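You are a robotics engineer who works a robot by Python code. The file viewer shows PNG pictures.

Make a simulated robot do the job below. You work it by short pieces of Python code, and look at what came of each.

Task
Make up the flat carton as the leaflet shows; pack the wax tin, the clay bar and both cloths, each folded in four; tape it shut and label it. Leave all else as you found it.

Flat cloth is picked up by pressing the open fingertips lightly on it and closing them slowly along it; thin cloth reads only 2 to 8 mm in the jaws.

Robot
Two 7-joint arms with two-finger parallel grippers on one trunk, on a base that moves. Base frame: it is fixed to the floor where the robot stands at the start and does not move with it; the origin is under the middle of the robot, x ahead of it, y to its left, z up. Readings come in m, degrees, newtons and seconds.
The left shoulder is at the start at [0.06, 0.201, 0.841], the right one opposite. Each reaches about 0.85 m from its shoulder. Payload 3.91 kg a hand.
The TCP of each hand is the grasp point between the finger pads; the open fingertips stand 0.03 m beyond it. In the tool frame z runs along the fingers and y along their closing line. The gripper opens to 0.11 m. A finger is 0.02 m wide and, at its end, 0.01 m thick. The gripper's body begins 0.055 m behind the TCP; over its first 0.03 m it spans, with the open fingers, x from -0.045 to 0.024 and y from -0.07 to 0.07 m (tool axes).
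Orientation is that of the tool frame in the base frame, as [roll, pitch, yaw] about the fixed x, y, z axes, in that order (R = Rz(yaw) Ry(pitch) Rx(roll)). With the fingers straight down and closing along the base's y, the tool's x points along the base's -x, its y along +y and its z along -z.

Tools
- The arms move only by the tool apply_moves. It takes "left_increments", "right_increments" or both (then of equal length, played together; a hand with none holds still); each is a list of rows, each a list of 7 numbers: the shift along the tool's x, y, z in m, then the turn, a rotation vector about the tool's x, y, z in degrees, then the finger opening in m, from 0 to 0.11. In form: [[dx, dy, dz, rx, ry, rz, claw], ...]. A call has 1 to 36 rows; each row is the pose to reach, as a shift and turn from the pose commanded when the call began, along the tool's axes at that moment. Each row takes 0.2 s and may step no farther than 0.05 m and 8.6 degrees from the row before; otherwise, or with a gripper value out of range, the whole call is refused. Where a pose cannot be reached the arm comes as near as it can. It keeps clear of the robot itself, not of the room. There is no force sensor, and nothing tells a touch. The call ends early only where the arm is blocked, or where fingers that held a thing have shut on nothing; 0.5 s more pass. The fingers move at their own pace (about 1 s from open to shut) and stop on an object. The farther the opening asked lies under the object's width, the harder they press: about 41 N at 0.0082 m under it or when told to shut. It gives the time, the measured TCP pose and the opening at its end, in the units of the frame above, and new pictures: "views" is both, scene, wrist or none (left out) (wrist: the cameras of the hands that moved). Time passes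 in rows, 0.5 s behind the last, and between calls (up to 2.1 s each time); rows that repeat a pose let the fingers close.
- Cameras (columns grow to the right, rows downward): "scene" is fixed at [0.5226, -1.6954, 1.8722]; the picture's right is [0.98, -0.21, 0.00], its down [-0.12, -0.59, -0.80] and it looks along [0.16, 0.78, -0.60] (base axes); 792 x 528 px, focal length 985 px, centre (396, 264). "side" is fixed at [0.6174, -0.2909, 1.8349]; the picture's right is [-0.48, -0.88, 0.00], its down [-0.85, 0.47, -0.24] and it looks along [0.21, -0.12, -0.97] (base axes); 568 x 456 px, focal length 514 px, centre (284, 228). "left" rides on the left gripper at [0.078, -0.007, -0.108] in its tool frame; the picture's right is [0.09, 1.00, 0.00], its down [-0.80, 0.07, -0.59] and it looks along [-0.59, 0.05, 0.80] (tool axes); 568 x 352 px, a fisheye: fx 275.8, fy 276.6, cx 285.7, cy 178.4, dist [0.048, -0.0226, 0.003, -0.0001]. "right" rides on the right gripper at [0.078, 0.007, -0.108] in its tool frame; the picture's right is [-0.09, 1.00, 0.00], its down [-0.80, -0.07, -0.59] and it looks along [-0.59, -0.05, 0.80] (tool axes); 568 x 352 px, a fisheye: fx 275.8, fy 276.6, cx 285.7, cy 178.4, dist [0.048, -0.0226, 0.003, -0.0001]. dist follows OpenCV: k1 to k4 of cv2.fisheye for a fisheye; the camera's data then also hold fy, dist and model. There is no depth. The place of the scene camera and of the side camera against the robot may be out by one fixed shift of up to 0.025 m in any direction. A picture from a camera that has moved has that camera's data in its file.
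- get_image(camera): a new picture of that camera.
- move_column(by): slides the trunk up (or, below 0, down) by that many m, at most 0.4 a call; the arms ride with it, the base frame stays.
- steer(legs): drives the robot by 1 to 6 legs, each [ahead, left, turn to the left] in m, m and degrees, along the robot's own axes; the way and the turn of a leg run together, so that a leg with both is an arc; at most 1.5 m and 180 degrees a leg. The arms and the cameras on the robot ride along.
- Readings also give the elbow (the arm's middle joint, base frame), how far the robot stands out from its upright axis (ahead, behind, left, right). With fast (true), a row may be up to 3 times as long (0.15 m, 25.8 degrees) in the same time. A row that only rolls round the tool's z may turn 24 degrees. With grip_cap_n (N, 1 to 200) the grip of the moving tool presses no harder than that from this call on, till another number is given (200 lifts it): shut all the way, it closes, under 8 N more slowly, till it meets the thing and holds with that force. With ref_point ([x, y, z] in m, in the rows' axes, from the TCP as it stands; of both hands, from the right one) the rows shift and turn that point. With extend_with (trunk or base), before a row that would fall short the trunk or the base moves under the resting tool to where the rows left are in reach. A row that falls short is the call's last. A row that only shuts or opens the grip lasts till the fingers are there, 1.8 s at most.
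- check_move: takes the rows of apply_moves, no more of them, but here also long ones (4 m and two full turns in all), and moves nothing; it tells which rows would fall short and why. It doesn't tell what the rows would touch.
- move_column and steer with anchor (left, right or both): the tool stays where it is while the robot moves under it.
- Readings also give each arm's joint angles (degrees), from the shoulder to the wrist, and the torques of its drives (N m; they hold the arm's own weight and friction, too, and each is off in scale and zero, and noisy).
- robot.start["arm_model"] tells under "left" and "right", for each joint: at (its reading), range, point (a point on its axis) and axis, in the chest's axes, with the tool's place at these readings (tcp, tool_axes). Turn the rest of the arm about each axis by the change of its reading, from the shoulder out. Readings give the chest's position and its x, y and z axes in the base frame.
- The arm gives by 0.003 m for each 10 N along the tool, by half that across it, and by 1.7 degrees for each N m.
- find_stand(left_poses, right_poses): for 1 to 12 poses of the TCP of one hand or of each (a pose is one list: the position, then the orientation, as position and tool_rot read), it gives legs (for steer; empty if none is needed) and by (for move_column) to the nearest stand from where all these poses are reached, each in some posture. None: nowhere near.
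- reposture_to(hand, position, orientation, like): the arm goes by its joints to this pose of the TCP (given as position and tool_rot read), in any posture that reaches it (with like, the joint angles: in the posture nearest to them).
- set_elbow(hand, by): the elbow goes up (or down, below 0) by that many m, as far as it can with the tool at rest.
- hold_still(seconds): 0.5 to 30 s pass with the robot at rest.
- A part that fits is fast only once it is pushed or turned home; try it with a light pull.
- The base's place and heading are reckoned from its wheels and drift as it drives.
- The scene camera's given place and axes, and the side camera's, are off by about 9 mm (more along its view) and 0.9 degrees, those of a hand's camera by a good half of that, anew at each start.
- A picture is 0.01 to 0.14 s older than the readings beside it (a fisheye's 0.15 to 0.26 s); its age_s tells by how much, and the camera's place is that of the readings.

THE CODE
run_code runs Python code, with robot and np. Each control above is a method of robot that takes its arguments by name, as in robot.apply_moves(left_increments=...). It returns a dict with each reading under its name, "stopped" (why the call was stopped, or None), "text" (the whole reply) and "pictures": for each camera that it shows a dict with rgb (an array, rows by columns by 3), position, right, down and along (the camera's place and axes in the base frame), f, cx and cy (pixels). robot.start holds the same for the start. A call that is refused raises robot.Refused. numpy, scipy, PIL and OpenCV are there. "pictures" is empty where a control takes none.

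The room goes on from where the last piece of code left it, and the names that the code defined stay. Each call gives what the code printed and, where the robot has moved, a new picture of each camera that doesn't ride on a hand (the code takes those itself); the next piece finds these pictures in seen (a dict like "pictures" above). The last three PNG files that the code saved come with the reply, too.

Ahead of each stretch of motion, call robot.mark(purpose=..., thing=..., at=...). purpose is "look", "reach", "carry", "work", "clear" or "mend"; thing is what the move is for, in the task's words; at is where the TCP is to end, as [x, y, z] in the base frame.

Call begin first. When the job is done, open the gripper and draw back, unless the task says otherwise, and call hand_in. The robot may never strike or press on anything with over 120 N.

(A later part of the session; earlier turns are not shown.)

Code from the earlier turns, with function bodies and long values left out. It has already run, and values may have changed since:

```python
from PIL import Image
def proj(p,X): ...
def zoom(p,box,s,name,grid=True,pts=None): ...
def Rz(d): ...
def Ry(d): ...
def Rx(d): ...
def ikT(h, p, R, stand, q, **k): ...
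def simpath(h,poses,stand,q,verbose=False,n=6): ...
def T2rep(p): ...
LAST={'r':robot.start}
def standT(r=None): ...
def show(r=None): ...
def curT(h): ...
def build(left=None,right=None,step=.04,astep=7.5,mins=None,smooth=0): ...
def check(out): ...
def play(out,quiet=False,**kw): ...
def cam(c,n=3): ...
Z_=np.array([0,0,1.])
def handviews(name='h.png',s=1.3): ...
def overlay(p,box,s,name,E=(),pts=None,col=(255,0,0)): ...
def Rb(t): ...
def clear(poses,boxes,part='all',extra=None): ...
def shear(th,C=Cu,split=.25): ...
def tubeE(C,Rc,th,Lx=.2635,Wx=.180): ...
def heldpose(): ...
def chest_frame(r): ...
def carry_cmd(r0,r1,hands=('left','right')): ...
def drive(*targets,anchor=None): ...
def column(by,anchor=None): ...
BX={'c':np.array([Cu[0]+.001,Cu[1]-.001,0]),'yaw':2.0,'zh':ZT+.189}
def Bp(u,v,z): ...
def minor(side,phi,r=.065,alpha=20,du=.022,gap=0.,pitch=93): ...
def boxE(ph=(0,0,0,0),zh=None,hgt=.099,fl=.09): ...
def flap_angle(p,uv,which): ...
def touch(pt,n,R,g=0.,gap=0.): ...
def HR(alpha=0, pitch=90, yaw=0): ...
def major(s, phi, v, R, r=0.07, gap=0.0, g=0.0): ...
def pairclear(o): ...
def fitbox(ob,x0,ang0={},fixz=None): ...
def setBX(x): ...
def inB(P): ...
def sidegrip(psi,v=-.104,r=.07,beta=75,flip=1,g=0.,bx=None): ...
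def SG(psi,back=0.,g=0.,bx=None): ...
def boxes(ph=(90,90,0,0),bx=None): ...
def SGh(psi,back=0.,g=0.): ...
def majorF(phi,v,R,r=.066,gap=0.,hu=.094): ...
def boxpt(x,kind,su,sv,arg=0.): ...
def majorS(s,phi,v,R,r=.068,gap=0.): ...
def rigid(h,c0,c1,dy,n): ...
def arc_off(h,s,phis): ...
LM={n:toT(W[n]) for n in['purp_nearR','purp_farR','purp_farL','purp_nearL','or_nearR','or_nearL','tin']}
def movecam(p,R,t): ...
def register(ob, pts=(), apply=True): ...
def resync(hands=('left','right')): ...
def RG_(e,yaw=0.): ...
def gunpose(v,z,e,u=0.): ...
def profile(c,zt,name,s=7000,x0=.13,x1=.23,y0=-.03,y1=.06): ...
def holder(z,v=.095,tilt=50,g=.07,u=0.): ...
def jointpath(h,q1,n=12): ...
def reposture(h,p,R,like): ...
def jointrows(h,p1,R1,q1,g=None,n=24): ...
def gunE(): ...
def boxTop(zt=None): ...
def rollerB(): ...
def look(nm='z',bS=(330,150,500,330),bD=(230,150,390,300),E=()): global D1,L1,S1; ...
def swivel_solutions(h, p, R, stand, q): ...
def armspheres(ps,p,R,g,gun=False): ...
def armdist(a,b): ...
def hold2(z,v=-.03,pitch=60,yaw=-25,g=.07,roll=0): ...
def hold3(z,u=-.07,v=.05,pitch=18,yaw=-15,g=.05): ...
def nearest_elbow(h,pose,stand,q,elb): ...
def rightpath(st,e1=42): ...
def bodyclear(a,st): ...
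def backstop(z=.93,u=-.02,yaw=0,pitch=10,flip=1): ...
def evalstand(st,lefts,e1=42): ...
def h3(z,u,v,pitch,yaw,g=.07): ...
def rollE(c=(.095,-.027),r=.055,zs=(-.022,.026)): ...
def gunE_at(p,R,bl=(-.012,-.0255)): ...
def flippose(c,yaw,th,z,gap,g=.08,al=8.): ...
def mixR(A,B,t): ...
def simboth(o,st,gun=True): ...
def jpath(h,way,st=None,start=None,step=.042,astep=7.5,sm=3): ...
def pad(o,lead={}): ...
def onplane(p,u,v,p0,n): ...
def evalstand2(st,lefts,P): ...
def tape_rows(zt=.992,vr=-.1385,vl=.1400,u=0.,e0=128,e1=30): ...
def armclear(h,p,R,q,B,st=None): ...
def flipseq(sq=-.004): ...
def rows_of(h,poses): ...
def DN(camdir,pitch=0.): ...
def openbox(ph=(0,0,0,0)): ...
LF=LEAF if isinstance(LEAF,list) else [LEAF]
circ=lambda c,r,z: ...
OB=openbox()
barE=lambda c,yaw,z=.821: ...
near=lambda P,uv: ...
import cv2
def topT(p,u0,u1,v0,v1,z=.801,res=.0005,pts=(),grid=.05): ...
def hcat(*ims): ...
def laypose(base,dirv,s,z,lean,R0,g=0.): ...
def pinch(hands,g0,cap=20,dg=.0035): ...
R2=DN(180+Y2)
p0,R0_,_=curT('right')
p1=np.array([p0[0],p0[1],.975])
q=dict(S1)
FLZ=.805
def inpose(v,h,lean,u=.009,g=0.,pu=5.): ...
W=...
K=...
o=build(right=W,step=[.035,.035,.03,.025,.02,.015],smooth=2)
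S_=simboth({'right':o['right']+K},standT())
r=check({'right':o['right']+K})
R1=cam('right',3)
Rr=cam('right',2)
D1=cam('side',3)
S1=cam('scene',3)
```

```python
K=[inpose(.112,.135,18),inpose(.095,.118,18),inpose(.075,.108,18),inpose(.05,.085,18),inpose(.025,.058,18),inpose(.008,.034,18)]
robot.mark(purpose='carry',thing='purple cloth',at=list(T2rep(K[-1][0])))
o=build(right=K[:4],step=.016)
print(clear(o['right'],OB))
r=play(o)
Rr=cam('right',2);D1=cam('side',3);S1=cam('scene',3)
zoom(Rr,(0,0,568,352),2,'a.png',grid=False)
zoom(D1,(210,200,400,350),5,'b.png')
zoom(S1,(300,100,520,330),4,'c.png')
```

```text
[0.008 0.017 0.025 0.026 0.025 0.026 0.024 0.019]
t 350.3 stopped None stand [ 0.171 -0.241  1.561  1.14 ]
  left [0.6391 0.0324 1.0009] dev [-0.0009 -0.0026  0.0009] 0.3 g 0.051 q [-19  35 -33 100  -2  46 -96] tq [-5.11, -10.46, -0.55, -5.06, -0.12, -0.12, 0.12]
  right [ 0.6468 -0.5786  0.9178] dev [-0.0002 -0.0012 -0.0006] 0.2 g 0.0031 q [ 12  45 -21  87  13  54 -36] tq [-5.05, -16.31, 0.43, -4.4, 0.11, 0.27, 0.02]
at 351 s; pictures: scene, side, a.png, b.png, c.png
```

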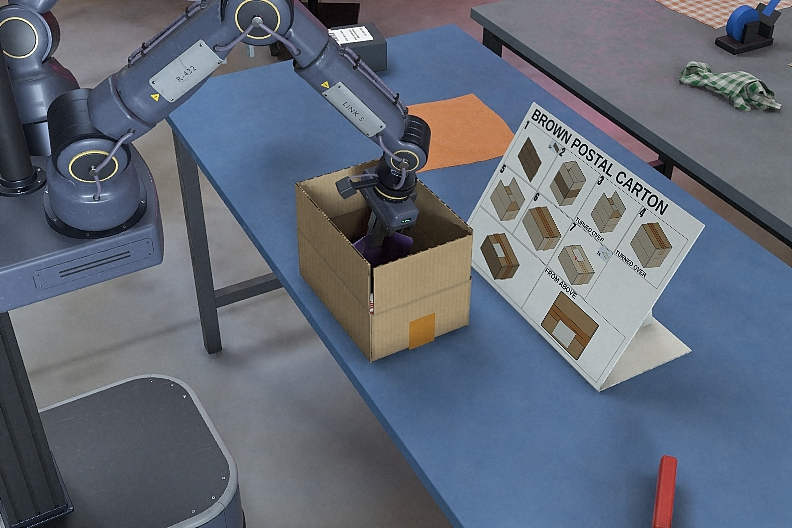

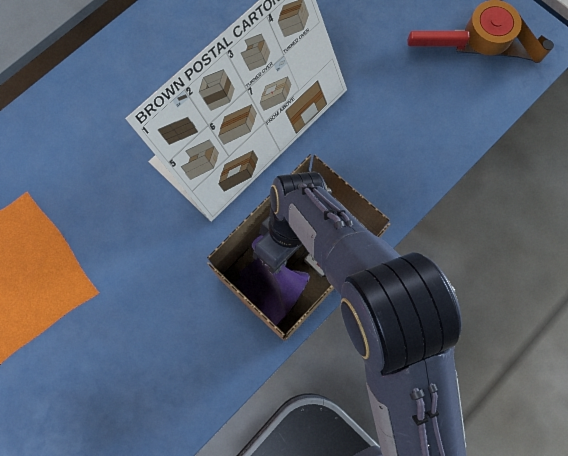

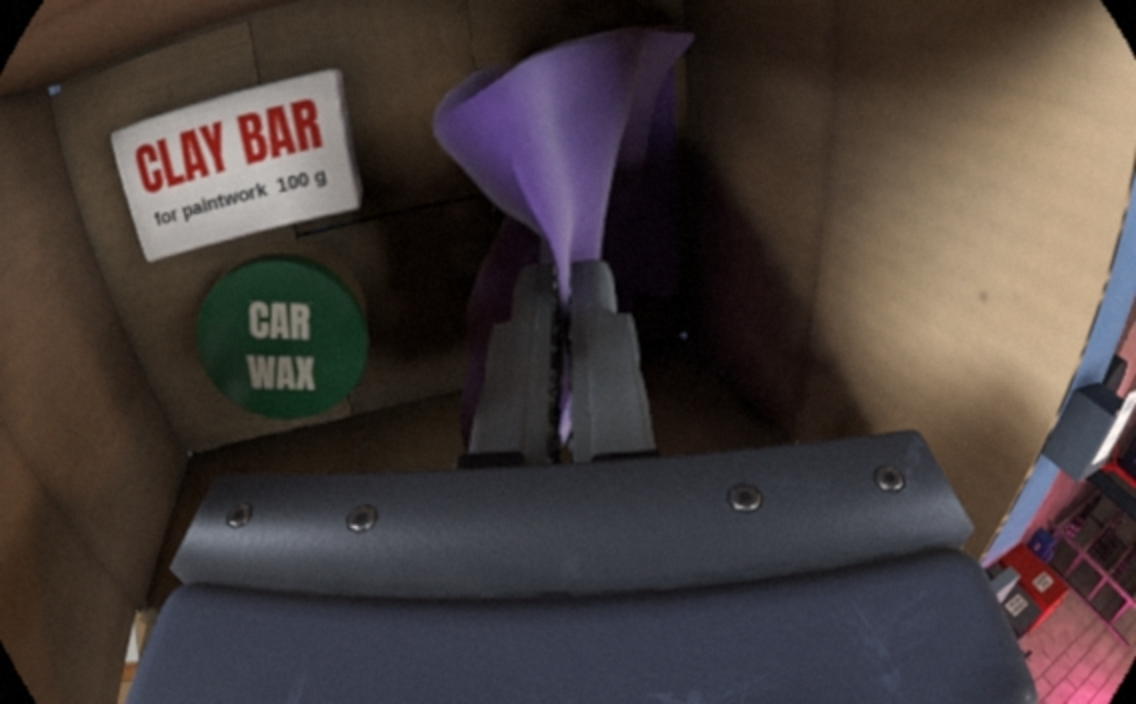

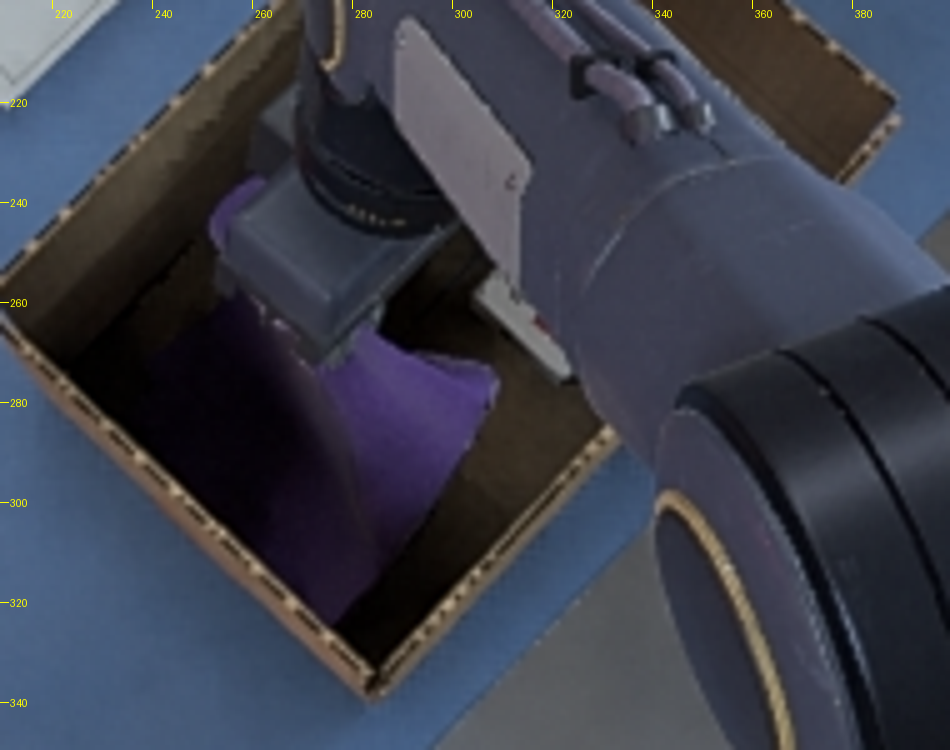

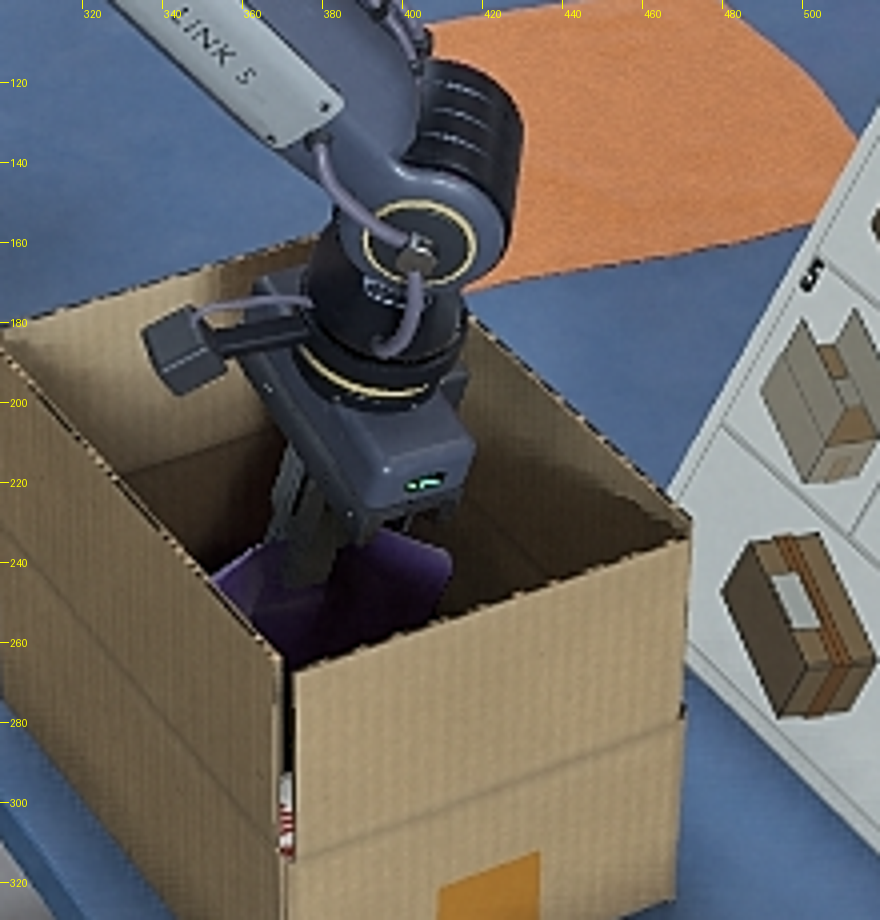

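```python
o=build(right=K[4:],step=.016)
print(clear(o['right'],OB))
r=play(o)
Rr=cam('right',3);D1=cam('side',3)
def gam(p,g=.55):
    q=dict(p);q['rgb']=(255*(p['rgb']/255.)**g).astype(np.uint8);return q
zoom(gam(Rr),(0,0,568,352),2,'a.png',grid=False)
zoom(gam(D1),(200,200,360,350),6,'b.png')
```

```text
[0.014 0.013 0.013 0.013 0.013]
t 352.0 stopped None stand [ 0.171 -0.241  1.561  1.14 ]
  left [0.639  0.0323 1.001 ] dev [-0.001  -0.0027  0.001 ] 0.3 g 0.051 q [-19  35 -33 100  -2  46 -96] tq [-5.03, -10.42, -0.49, -5.06, -0.1, -0.13, 0.12]
  right [ 0.6477 -0.6207  0.8671] dev [-0.0005 -0.0013 -0.0003] 0.2 g 0.0031 q [ 20  52 -20  80  13  54 -41] tq [-4.92, -16.93, 0.51, -4.28, 0.15, 0.3, -0.01]
at 352 s; pictures: scene, side, a.png, b.png
```

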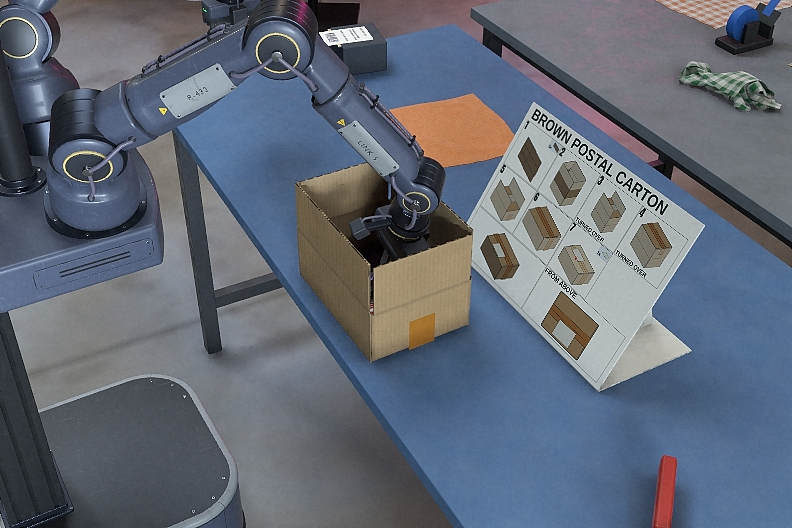

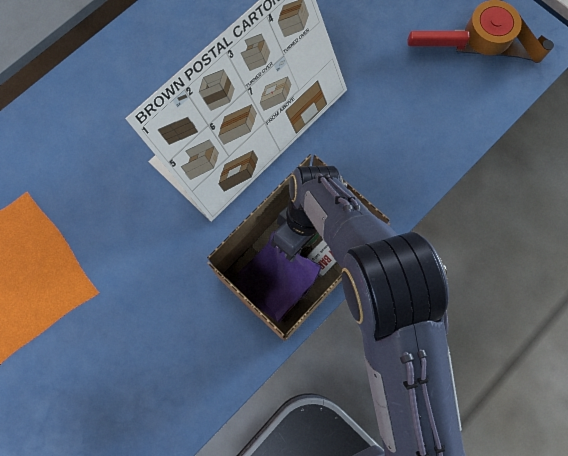

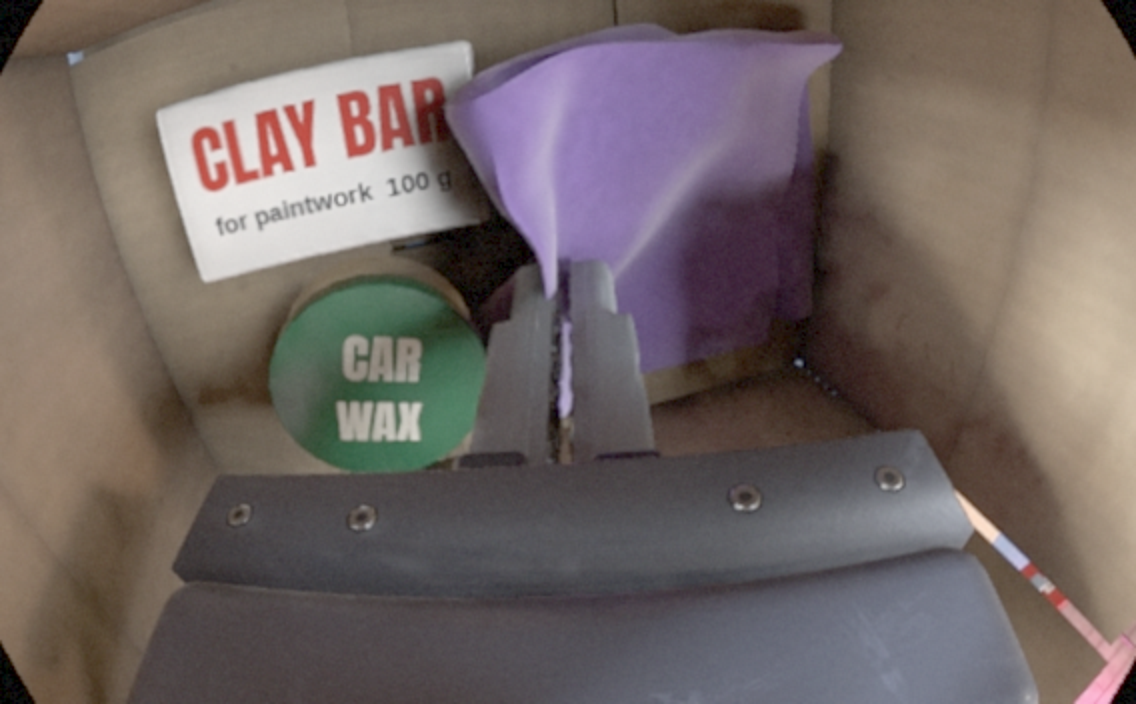

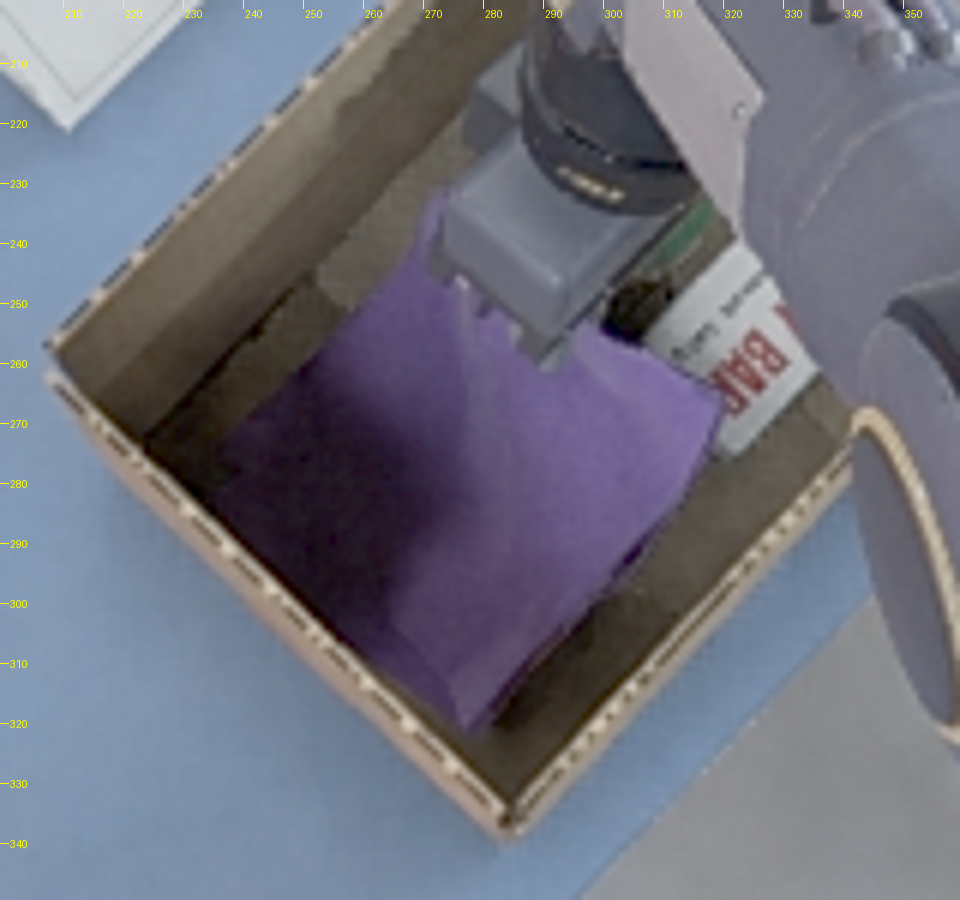

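```python
p0,R0,_=curT('right')
W=[(p0+Rz(BX['yaw'])@np.array([0,-.002,0.]),R0,.02),inpose(-.016,.062,18,g=.024),inpose(-.015,.12,12,g=.03),inpose(.02,.225,4,g=.04)]
o=build(right=W,step=[.01,.015,.03,.04],mins=[2,1,1,1])
print(clear(o['right'],OB));check(o)
robot.mark(purpose='clear',thing='purple cloth',at=list(T2rep(W[-1][0])))
if clear(o['right'],OB).min()>.005:
    r=play(o)
    Rr=cam('right',3);D1=cam('side',3)
    zoom(gam(Rr),(100,0,468,252),3,'a.png',grid=False)
    zoom(gam(D1),(200,150,400,350),5,'b.png')
```

```text
[0.013 0.013 0.013 0.011 0.004 0.017 0.028 0.054 0.071 0.079]
10 rows: every row is in reach
at 352 s; pictures: scene, side
```

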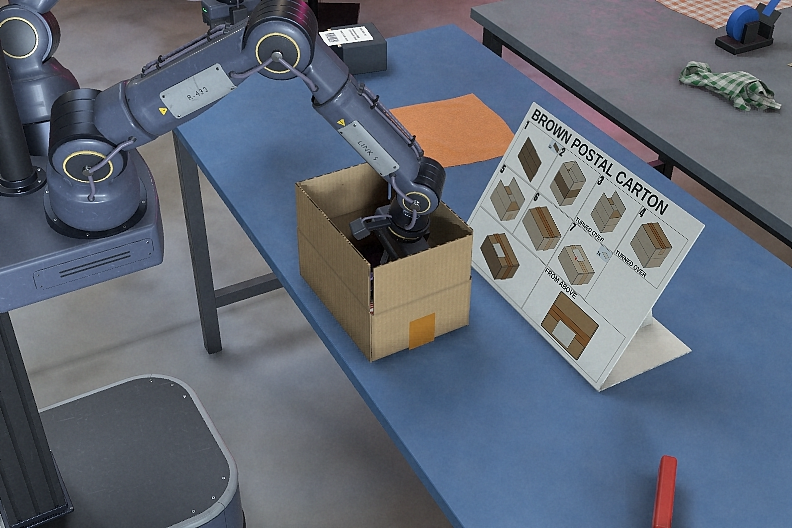

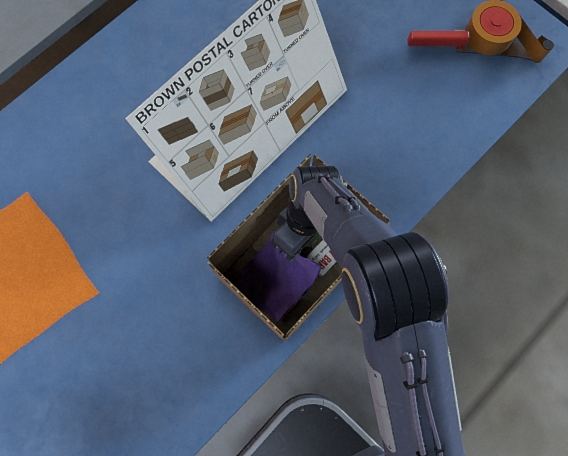

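```python
W=[(p0+Rz(BX['yaw'])@np.array([0,-.002,0.]),R0,.02),inpose(-.008,.062,16,g=.024),inpose(-.008,.12,11,g=.03),inpose(.02,.225,4,g=.04)]
o=build(right=W,step=[.01,.015,.03,.04],mins=[2,1,1,1])
print(clear(o['right'],OB));check(o)
robot.mark(purpose='clear',thing='purple cloth',at=list(T2rep(W[-1][0])))
if clear(o['right'],OB).min()>.005:
    r=play(o)
    Rr=cam('right',3);D1=cam('side',3)
    zoom(gam(Rr),(100,0,468,252),3,'a.png',grid=False)
    zoom(gam(D1),(200,150,400,350),5,'b.png')
```

```text
[0.013 0.013 0.013 0.013 0.013 0.025 0.029 0.055 0.071 0.079]
10 rows: every row is in reach
t 354.8 stopped None stand [ 0.171 -0.241  1.561  1.141]
  left [0.6394 0.0324 1.0008] dev [-0.0006 -0.0026  0.0008] 0.3 g 0.051 q [-19  36 -33 100  -2  46 -96] tq [-5.12, -10.88, -0.42, -4.81, -0.12, -0.18, 0.12]
  right [ 0.6474 -0.6018  1.0599] dev [-0.0003 -0.0015  0.0001] 0.4 g 0.04 q [ -4  30 -31  86  -2  66 -22] tq [-3.94, -11.8, 0.61, -6.45, 0.1, 0.26, -0.05]
at 355 s; pictures: scene, side, a.png, b.png
```

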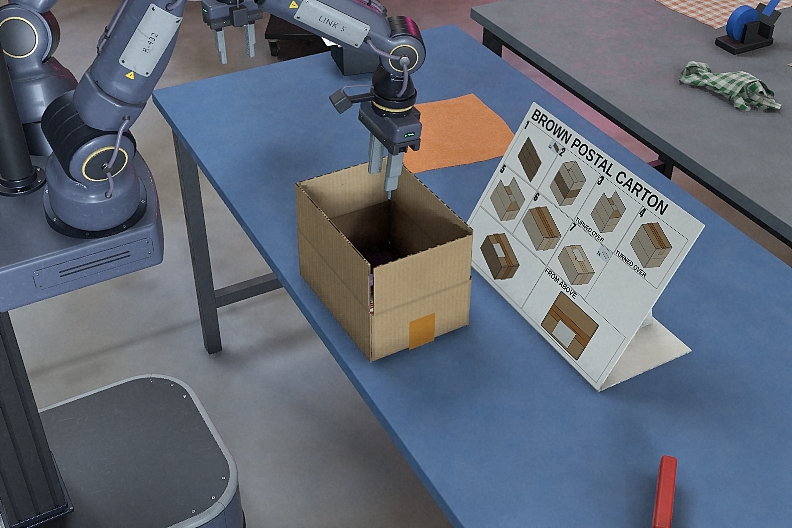

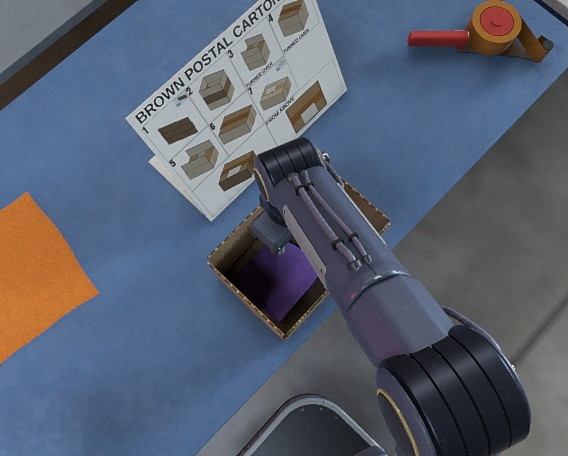

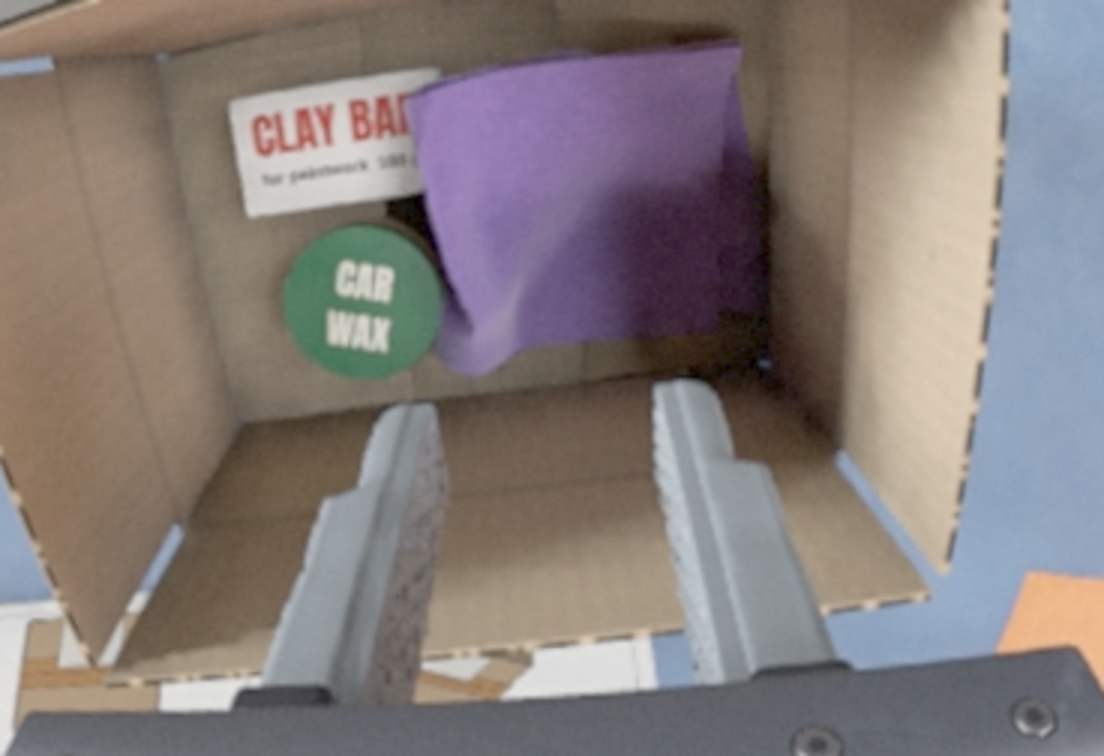

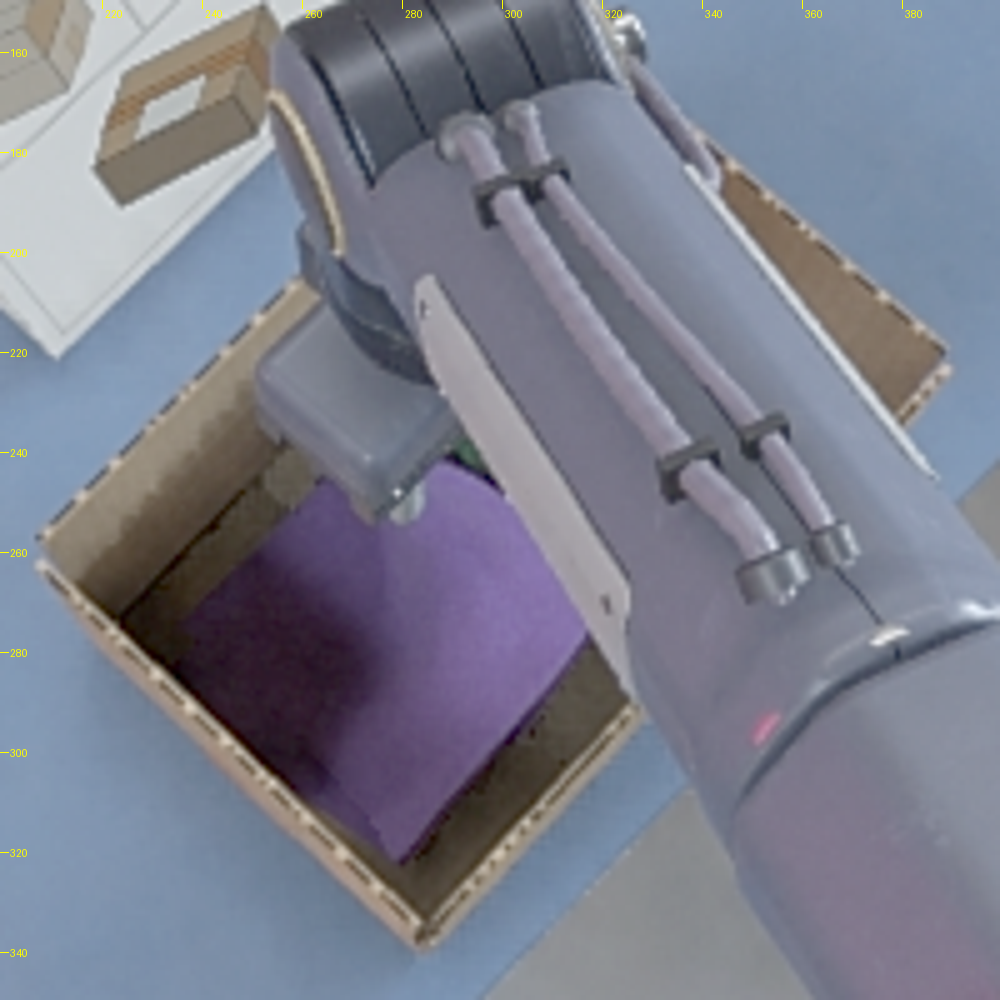

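```python
Rr=cam('right',4)
a=topT(gam(Rr),.53,.75,-.77,-.47,z=.815,res=.0003)
a.save('a.png')
D1=cam('side',4);S1=cam('scene',4)
b=topT(D1,.82,1.22,-.38,.03,z=.802,res=.0007);c=topT(S1,.82,1.22,-.38,.03,z=.802,res=.0007)
hcat(b,c).save('b.png')
print(LM)
```

```text
{'purp_nearR': array([ 0.5628, -0.3158,  0.8009]), 'purp_farR': array([ 0.8333, -0.3027,  0.8007]), 'purp_farL': array([ 0.8161, -0.0338,  0.8007]), 'purp_nearL': array([ 0.5449, -0.0474,  0.8007]), 'or_nearR': array([ 0.8709, -0.2928,  0.8009]), 'or_nearL': array([ 0.8977, -0.0224,  0.8009]), 'tin': array([ 0.8039, -0.4093,  0.825 ]), 'or_farR': array([ 1.1418, -0.3208,  0.8009]), 'or_farL': array([ 1.169 , -0.0524,  0.8009]), 'tab_nearL': array([0.5124, 0.2997, 0.7989]), 'tab_farL': array([1.3279, 0.3043, 0.7989])}
at 355 s; pictures: a.png, b.png
```

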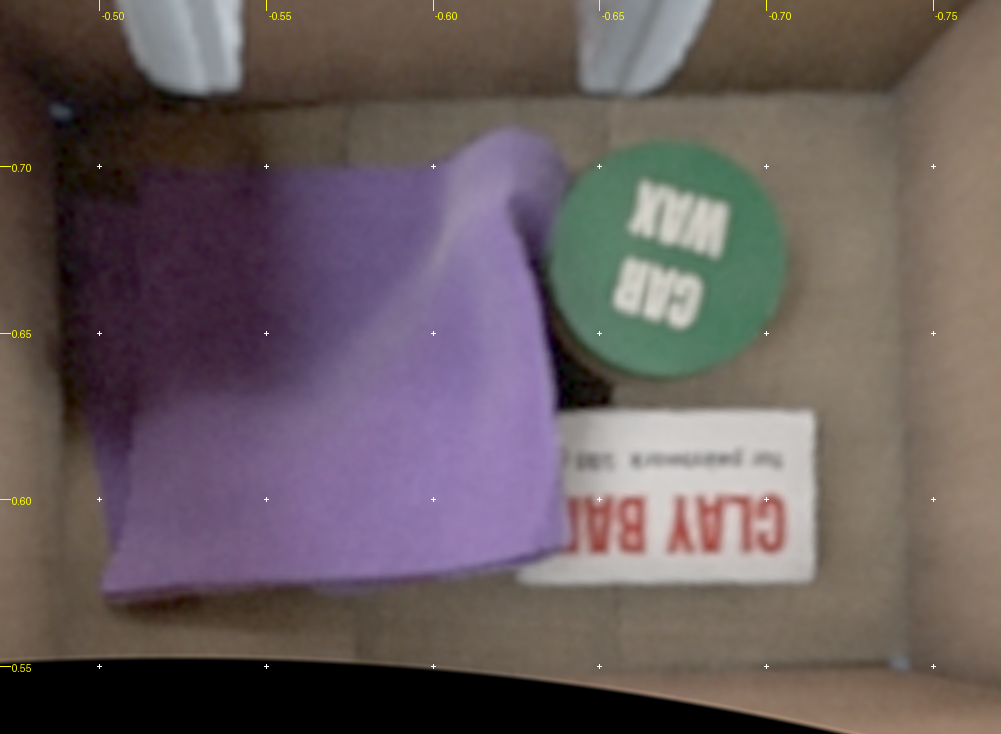

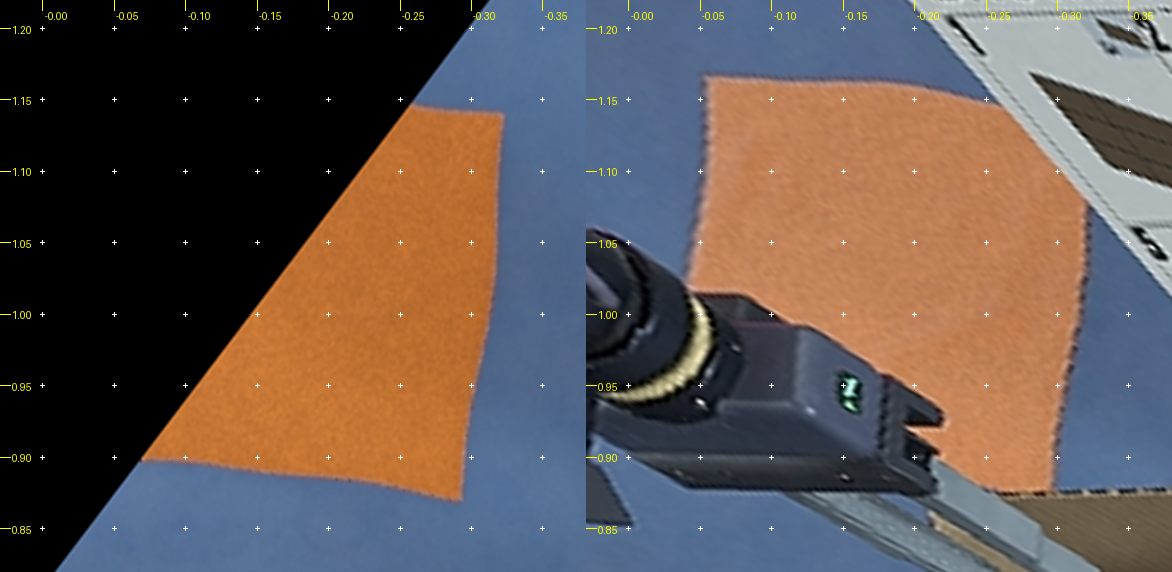

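```python
CO=np.array([LM[k] for k in('or_nearR','or_farR','or_farL','or_nearL')])
ev=((CO[3]-CO[0])+(CO[2]-CO[1]));ev[2]=0;ev/=np.linalg.norm(ev);eu=np.cross(ev,Z_);yawO=np.degrees(np.arctan2(eu[1],eu[0]))
cO=CO.mean(0);print(cO,yawO,eu,ev)
RP=DN(90+yawO)
for st in[(.40,-.18,0,1.14),(.42,-.175,-2,1.14),(.42,-.175,0,1.14)]:
    print(st)
    for h,s in(('left',1),('right',-1)):
        b=cO+ev*s*.1
        ps=[(np.r_[b[:2],.90],RP),(np.r_[b[:2],.8275],RP),(np.r_[b[:2],.965],RP)]+[laypose(b,-eu,s_,z_,l_,RP)[:2] for s_,z_,l_ in[(.022,.912,8),(.06,.884,18),(.136,.816,40)]]
        q=np.array(LAST['r'][h+'_joint angles'],float)
        q=ikT(h,*ps[0],st,q,null=3.,it=120)[0]
        S=simpath(h,ps,st,q,verbose=True)
print(LF)
```

```text
[ 1.0199 -0.1721  0.8009] -5.727280325266628 [ 0.995  -0.0998  0.    ] [0.0998 0.995  0.    ]
(0.4, -0.18, 0, 1.14)
left [ 1.03  -0.073  0.9  ] err 0.0000 mar 46 [-15.  72. -18.  54.  -4.  59. -85.] elb [ 0.77 -0.02  1.27]
left [ 1.03  -0.073  0.828] err 0.0000 mar 38 [-11.  80. -13.  50.  -9.  54. -82.] elb [ 0.79 -0.01  1.22]
left [ 1.03  -0.073  0.965] err 0.0000 mar 50 [-14.  65. -10.  54. -12.  65. -81.] elb [0.76 0.   1.3 ]
left [ 1.004 -0.07   0.942] err 0.0000 mar 59 [-14.  59.  -9.  72. -18.  46. -75.] elb [0.74 0.01 1.33]
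left [ 0.961 -0.066  0.913] err 0.0000 mar 59 [-18.  55. -14.  93. -26.  21. -64.] elb [0.72 0.01 1.35]
left [ 0.875 -0.057  0.839] err 0.0000 mar 32 [-41.  78. -41. 120.  -9. -40. -55.] elb [ 0.71 -0.16  1.28]
right [ 1.01  -0.272  0.9  ] err 0.0000 mar 42 [-28.  76. -42.  60.  25.  58.  94.] elb [ 0.75 -0.26  1.27]
right [ 1.01  -0.272  0.828] err 0.0000 mar 35 [-24.  83. -39.  57.  25.  52.  95.] elb [ 0.77 -0.27  1.23]
right [ 1.01  -0.272  0.965] err 0.0000 mar 49 [-30.  69. -42.  60.  21.  63.  96.] elb [ 0.73 -0.27  1.31]
right [ 0.984 -0.269  0.942] err 0.0000 mar 52 [-36.  66. -43.  77.  23.  45.  94.] elb [ 0.71 -0.26  1.33]
right [ 0.941 -0.265  0.913] err 0.0000 mar 54 [-43.  64. -42.  95.  30.  21.  89.] elb [ 0.68 -0.24  1.35]
right [ 0.855 -0.256  0.839] err 0.0000 mar 33 [-33.  70. -16. 119.  35. -41.  86.] elb [ 0.73 -0.26  1.31]
(0.42, -0.175, -2, 1.14)
left [ 1.03  -0.073  0.9  ] err 0.0000 mar 50 [-16.  68. -18.  63.  -4.  53. -84.] elb [ 0.78 -0.02  1.29]
left [ 1.03  -0.073  0.828] err 0.0000 mar 43 [-10.  75. -14.  60.  -9.  48. -81.] elb [ 0.81 -0.01  1.24]
left [ 1.03  -0.073  0.965] err 0.0000 mar 54 [-14.  60. -10.  63. -13.  61. -79.] elb [0.77 0.01 1.32]
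left [ 1.004 -0.07   0.942] err 0.0000 mar 63 [-14.  55. -10.  80. -19.  42. -73.] elb [0.75 0.02 1.35]
left [ 0.961 -0.066  0.913] err 0.0000 mar 53 [-20.  52. -17.  99. -27.  17. -61.] elb [0.74 0.   1.37]
left [ 0.875 -0.057  0.839] err 0.0000 mar 28 [-42.  79. -42. 124.  -6. -44. -54.] elb [ 0.72 -0.17  1.28]
right [ 1.01  -0.272  0.9  ] err 0.0000 mar 43 [-31.  75. -42.  65.  26.  55.  93.] elb [ 0.75 -0.26  1.28]
right [ 1.01  -0.272  0.828] err 0.0000 mar 36 [-27.  82. -39.  61.  26.  49.  93.] elb [ 0.77 -0.26  1.24]
right [ 1.01  -0.272  0.965] err 0.0000 mar 50 [-33.  68. -42.  65.  22.  61.  95.] elb [ 0.74 -0.27  1.32]
right [ 0.984 -0.269  0.942] err 0.0000 mar 53 [-39.  65. -43.  80.  24.  43.  93.] elb [ 0.71 -0.25  1.34]
right [ 0.941 -0.265  0.913] err 0.0000 mar 54 [-45.  64. -42.  98.  32.  19.  87.] elb [ 0.69 -0.23  1.36]
right [ 0.855 -0.256  0.839] err 0.0000 mar 31 [-33.  70. -14. 121.  35. -44.  86.] elb [ 0.74 -0.26  1.31]
(0.42, -0.175, 0, 1.14)
left [ 1.03  -0.073  0.9  ] err 0.0000 mar 49 [-17.  69. -18.  61.  -4.  55. -83.] elb [ 0.78 -0.02  1.28]
left [ 1.03  -0.073  0.828] err 0.0000 mar 41 [-12.  77. -13.  57.  -9.  49. -81.] elb [ 0.8  -0.01  1.24]
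left [ 1.03  -0.073  0.965] err 0.0000 mar 53 [-15.  62. -10.  61. -13.  62. -79.] elb [0.77 0.01 1.32]
left [ 1.004 -0.07   0.942] err 0.0000 mar 61 [-16.  57.  -9.  78. -19.  43. -73.] elb [0.75 0.02 1.34]
left [ 0.961 -0.066  0.913] err 0.0000 mar 55 [-21.  53. -16.  97. -27.  18. -61.] elb [0.73 0.   1.36]
left [ 0.875 -0.057  0.839] err 0.0000 mar 29 [-44.  79. -41. 123.  -7. -43. -54.] elb [ 0.72 -0.17  1.28]
right [ 1.01  -0.272  0.9  ] err 0.0000 mar 45 [-30.  73. -43.  67.  26.  54.  92.] elb [ 0.76 -0.26  1.29]
right [ 1.01  -0.272  0.828] err 0.0000 mar 37 [-26.  81. -39.  64.  27.  48.  92.] elb [ 0.78 -0.26  1.24]
right [ 1.01  -0.272  0.965] err 0.0000 mar 52 [-33.  66. -43.  67.  22.  60.  94.] elb [ 0.74 -0.26  1.32]
right [ 0.984 -0.269  0.942] err 0.0000 mar 54 [-38.  64. -44.  82.  25.  42.  92.] elb [ 0.72 -0.25  1.34]
right [ 0.941 -0.265  0.913] err 0.0000 mar 52 [-44.  63. -42. 100.  33.  18.  86.] elb [ 0.69 -0.23  1.36]
right [ 0.855 -0.256  0.839] err 0.0000 mar 30 [-31.  70. -14. 122.  35. -45.  86.] elb [ 0.75 -0.26  1.31]
[(array([ 0.894 , -0.7618,  0.931 ]), array([[ 0.0611,  0.5065, -0.8601],
       [-0.9981,  0.0301, -0.0532],
       [-0.0011,  0.8617,  0.5074]]), array([0.2113, 0.1505, 0.003 ]))]
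at 355 s; pictures: none, as the robot has not moved
```

```python
st=(.40,-.18,0,1.14)
c2=cO-eu*.0675
ps=[(np.r_[c2[:2],.8285],DN(180+yawO)),(np.r_[c2[:2],.975],DN(180+yawO)),(np.array([.80,-.33,1.19]),DN(180)),inpose(.07,.36,10)[:2],inpose(.09,.22,18)[:2],inpose(.112,.16,18)[:2],inpose(.05,.095,18)[:2],inpose(.008,.044,18)[:2]]
q=ikT('right',*ps[0],st,np.array([-24,70,-30,70,20,50,0.]),null=3.,it=120)[0]
S=simpath('right',ps,st,q,verbose=True)
st=(.30,-.20,0,1.14)
q=ikT('right',*ps[2],st,np.array([-24,40,-30,70,20,50,0.]),null=3.,it=120)[0]
S=simpath('right',ps[2:],st,q,verbose=True)
print(LAST['r']['text'][:1500])
```

```text
right [ 0.953 -0.165  0.828] err 0.0000 mar 37 [-33.  81. -28.  65.  14.  46.  21.] elb [ 0.74 -0.23  1.25]
right [ 0.953 -0.165  0.975] err 0.0000 mar 53 [-38.  65. -28.  68.   8.  59.  25.] elb [ 0.7  -0.25  1.34]
right [ 0.8  -0.33  1.19] err 0.0000 mar 39 [-51.  15. -35.  98. -11.  76.  19.] elb [ 0.51 -0.43  1.47]
right [ 0.646 -0.553  1.194] err 0.0000 mar 22 [-32. -21. -42. 107. -25.  93.  -9.] elb [ 0.36 -0.55  1.42]
right [ 0.646 -0.537  1.053] err 0.0000 mar 31 [-25.   1. -65. 121.  -5.  62. -38.] elb [ 0.46 -0.5   1.46]
right [ 0.645 -0.515  0.993] err 0.0000 mar 25 [-11.  14. -56. 127.   8.  48. -51.] elb [ 0.54 -0.48  1.45]
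right [ 0.647 -0.577  0.928] err 0.0000 mar 33 [ 16.  28. -42. 119.  19.  43. -70.] elb [ 0.61 -0.52  1.41]
right [ 0.648 -0.619  0.877] err 0.0000 mar 42 [ 30.  37. -33. 110.  20.  41. -75.] elb [ 0.63 -0.57  1.36]
right [ 0.8  -0.33  1.19] err 0.0000 mar 35 [-41.  33. -35.  75.  -1.  80.  10.] elb [ 0.5  -0.38  1.45]
right [ 0.646 -0.553  1.194] err 0.0000 mar 29 [-26.   2. -44.  95. -10.  86. -18.] elb [ 0.37 -0.51  1.46]
right [ 0.646 -0.537  1.053] err 0.0000 mar 44 [-10.  17. -43. 108.   7.  63. -37.] elb [ 0.45 -0.5   1.45]
right [ 0.645 -0.515  0.993] err 0.0000 mar 38 [ -5.  24. -38. 114.  12.  52. -40.] elb [ 0.49 -0.5   1.44]
right [ 0.647 -0.577  0.928] err 0.0000 mar 46 [ 12.  34. -32. 106.  16.  48. -53.] elb [ 0.54 -0.54  1.39]
right [ 0.648 -0.619  0.877] err 0.0000 mar 53 [ 24.  42. -27.  99.  17.  46. -58.] elb [ 0.57 -0.57  1.35]
clock: 354.8
left_position: [0.6395, 0.1894, 1.0008]
left_tool_rot: [179.8, -0.2, 104.8]
left_grip_width: 0.051
left_joint angles: [-19.1, 35.5, -32.8, 99.5, -2.3, 46.3, -95.7]
left_joint torques: [-5.12, -10.88, -0.42, -4.81, -0.12, -0.18, 0.12]
left_elbow: [0.424, 0.109, 1.421]
right_position: [0.7839, -0.4282, 1.0599]
right_tool_rot: [175.7, -4.8, -165.8]
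right_grip_width: 0.04
right_joint angles: [-4.2, 30.0, -31.3, 85.7, -1.5, 66.2, -22.2]
right_joint torques: [-3.94, -11.8, 0.61, -6.45, 0.1, 0.26, -0.05]
right_elbow: [0.533, -0.406, 1.42]
right joints allow a turn about the tool's z of: [240.0, -170.0]
trunk travel left (down, up): [-0.584, 0.006]
robot x, y, heading: [0.2411, -0.1788, 14.0]
stands out: [0.54, 0.29, 0.36, 0.44]
chest position: [0.2441, -0.1784, 1.1407]
chest axes: [[0.9712, 0.2381, -0.0023], [-0.2381, 0.9712, 0.0004], [0.0023, 0.0001, 1.0]]
at 355 s; pictures: none, as the robot has not moved
```

```python
robot.mark(purpose='reach',thing='orange cloth',at=list(T2rep(np.r_[(cO-ev*.1)[:2],.8275])))
r=drive((.40,-.18,0))
L1=cam('left',3);Rr=cam('right',3);D1=cam('side',3);S1=cam('scene',3)
from PIL import ImageDraw
def mark_pts(p,P,s=2):
    im=Image.fromarray(p['rgb']);im=im.resize((int(im.width*s),int(im.height*s)),Image.BICUBIC);d=ImageDraw.Draw(im)
    for u,v in proj(p,np.array(P)):
        X=(u+.5)*s;Y=(v+.5)*s;d.ellipse([X-4,Y-4,X+4,Y+4],outline=(255,0,0))
    return im
mark_pts(L1,CO).save('a.png');mark_pts(Rr,CO).save('b.png')
```

```text
t 356.9 stopped None stand [ 0.398 -0.183 -0.339  1.141]
  left [0.8719 0.0786 1.0008] dev [-0.003  -0.0001  0.0008] 0.1 g 0.051 q [-19  36 -33  99  -2  47 -96] tq [-5.12, -11.04, -0.37, -4.79, -0.12, -0.14, 0.14]
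  right [ 0.8619 -0.5557  1.0593] dev [-0.0008  0.0007 -0.0005] 0.3 g 0.04 q [ -4  30 -31  86  -1  66 -22] tq [-3.93, -12.98, 0.38, -6.0, -0.06, 0.22, 0.0]
at 357 s; pictures: scene, side, a.png, b.png
```

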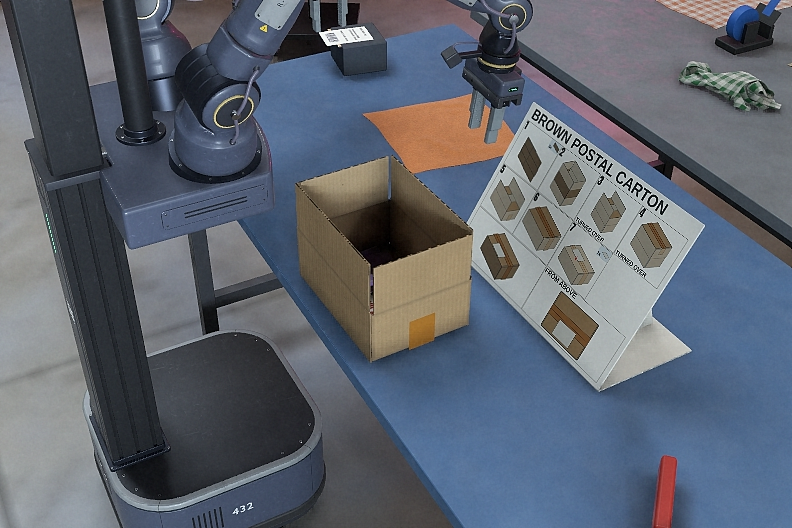

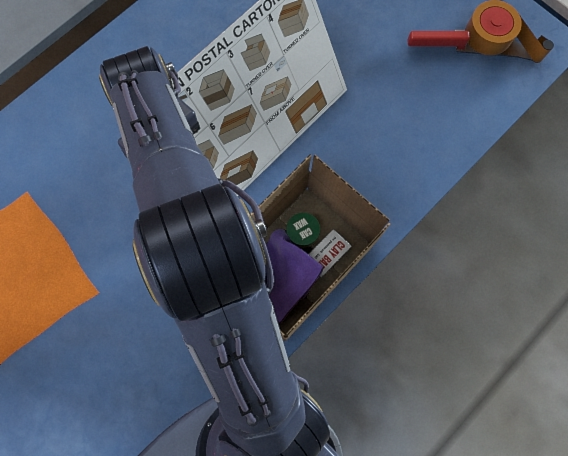

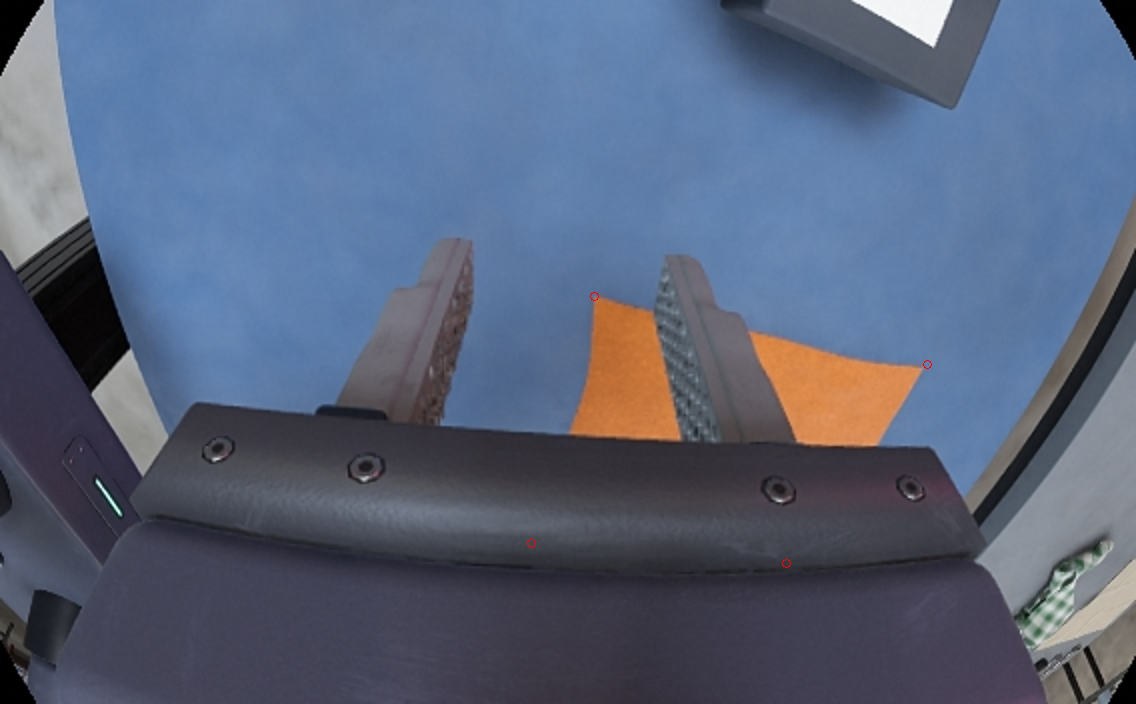

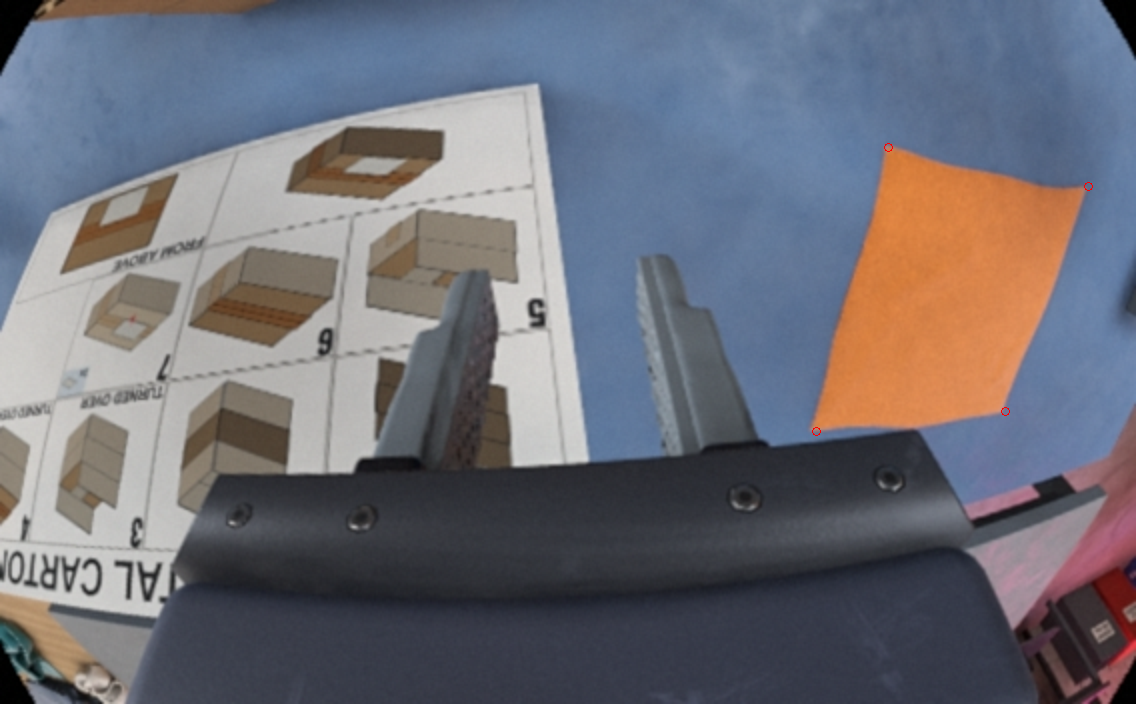

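```python
a=topT(Rr,.82,1.22,-.38,.03,z=.802,res=.0007);c=topT(S1,.82,1.22,-.38,.03,z=.802,res=.0007)
hcat(a,c).save('a.png')
def outline(p,col,z=.802,box=(.82,1.22,-.38,.03),res=.001):
    u0,u1,v0,v1=box;us=np.arange(u1,u0,-res);vs=np.arange(v1,v0,-res);U,V=np.meshgrid(us,vs,indexing='ij')
    uv=proj(p,np.c_[U.ravel(),V.ravel(),np.full(U.size,z)]).astype(np.float32).reshape(*U.shape,2)
    im=cv2.remap(p['rgb'],uv[...,0],uv[...,1],cv2.INTER_CUBIC).astype(int);m=col(im)
    return np.c_[U[m],V[m]]
org=lambda im:(im[...,0]-im[...,2]>25)&(im[...,0]>130)&(im[...,0]-im[...,1]>20)
for p in(Rr,S1):
    X=outline(p,org);A=(X-cO[:2])@np.c_[eu[:2],ev[:2]]
    print('centroid',A.mean(0))
    for v in(-.1,0,.1):
        s=A[np.abs(A[:,1]-v)<.003];print(' v',v,s[:,0].min().round(4),s[:,0].max().round(4))
    s=A[np.abs(A[:,0])<.003];print(' u0',s[:,1].min().round(4),s[:,1].max().round(4))
```

```text
centroid [ 0.0037 -0.0101]
 v -0.1 -0.1333 0.1328
 v 0 -0.1293 0.1428
 v 0.1 -0.1307 0.1371
 u0 -0.1478 0.1256
centroid [-0.0126 -0.0043]
 v -0.1 -0.1336 0.1155
 v 0 -0.1297 0.1085
 v 0.1 -0.1315 0.1156
 u0 -0.1436 0.1298
at 357 s; pictures: a.png
```

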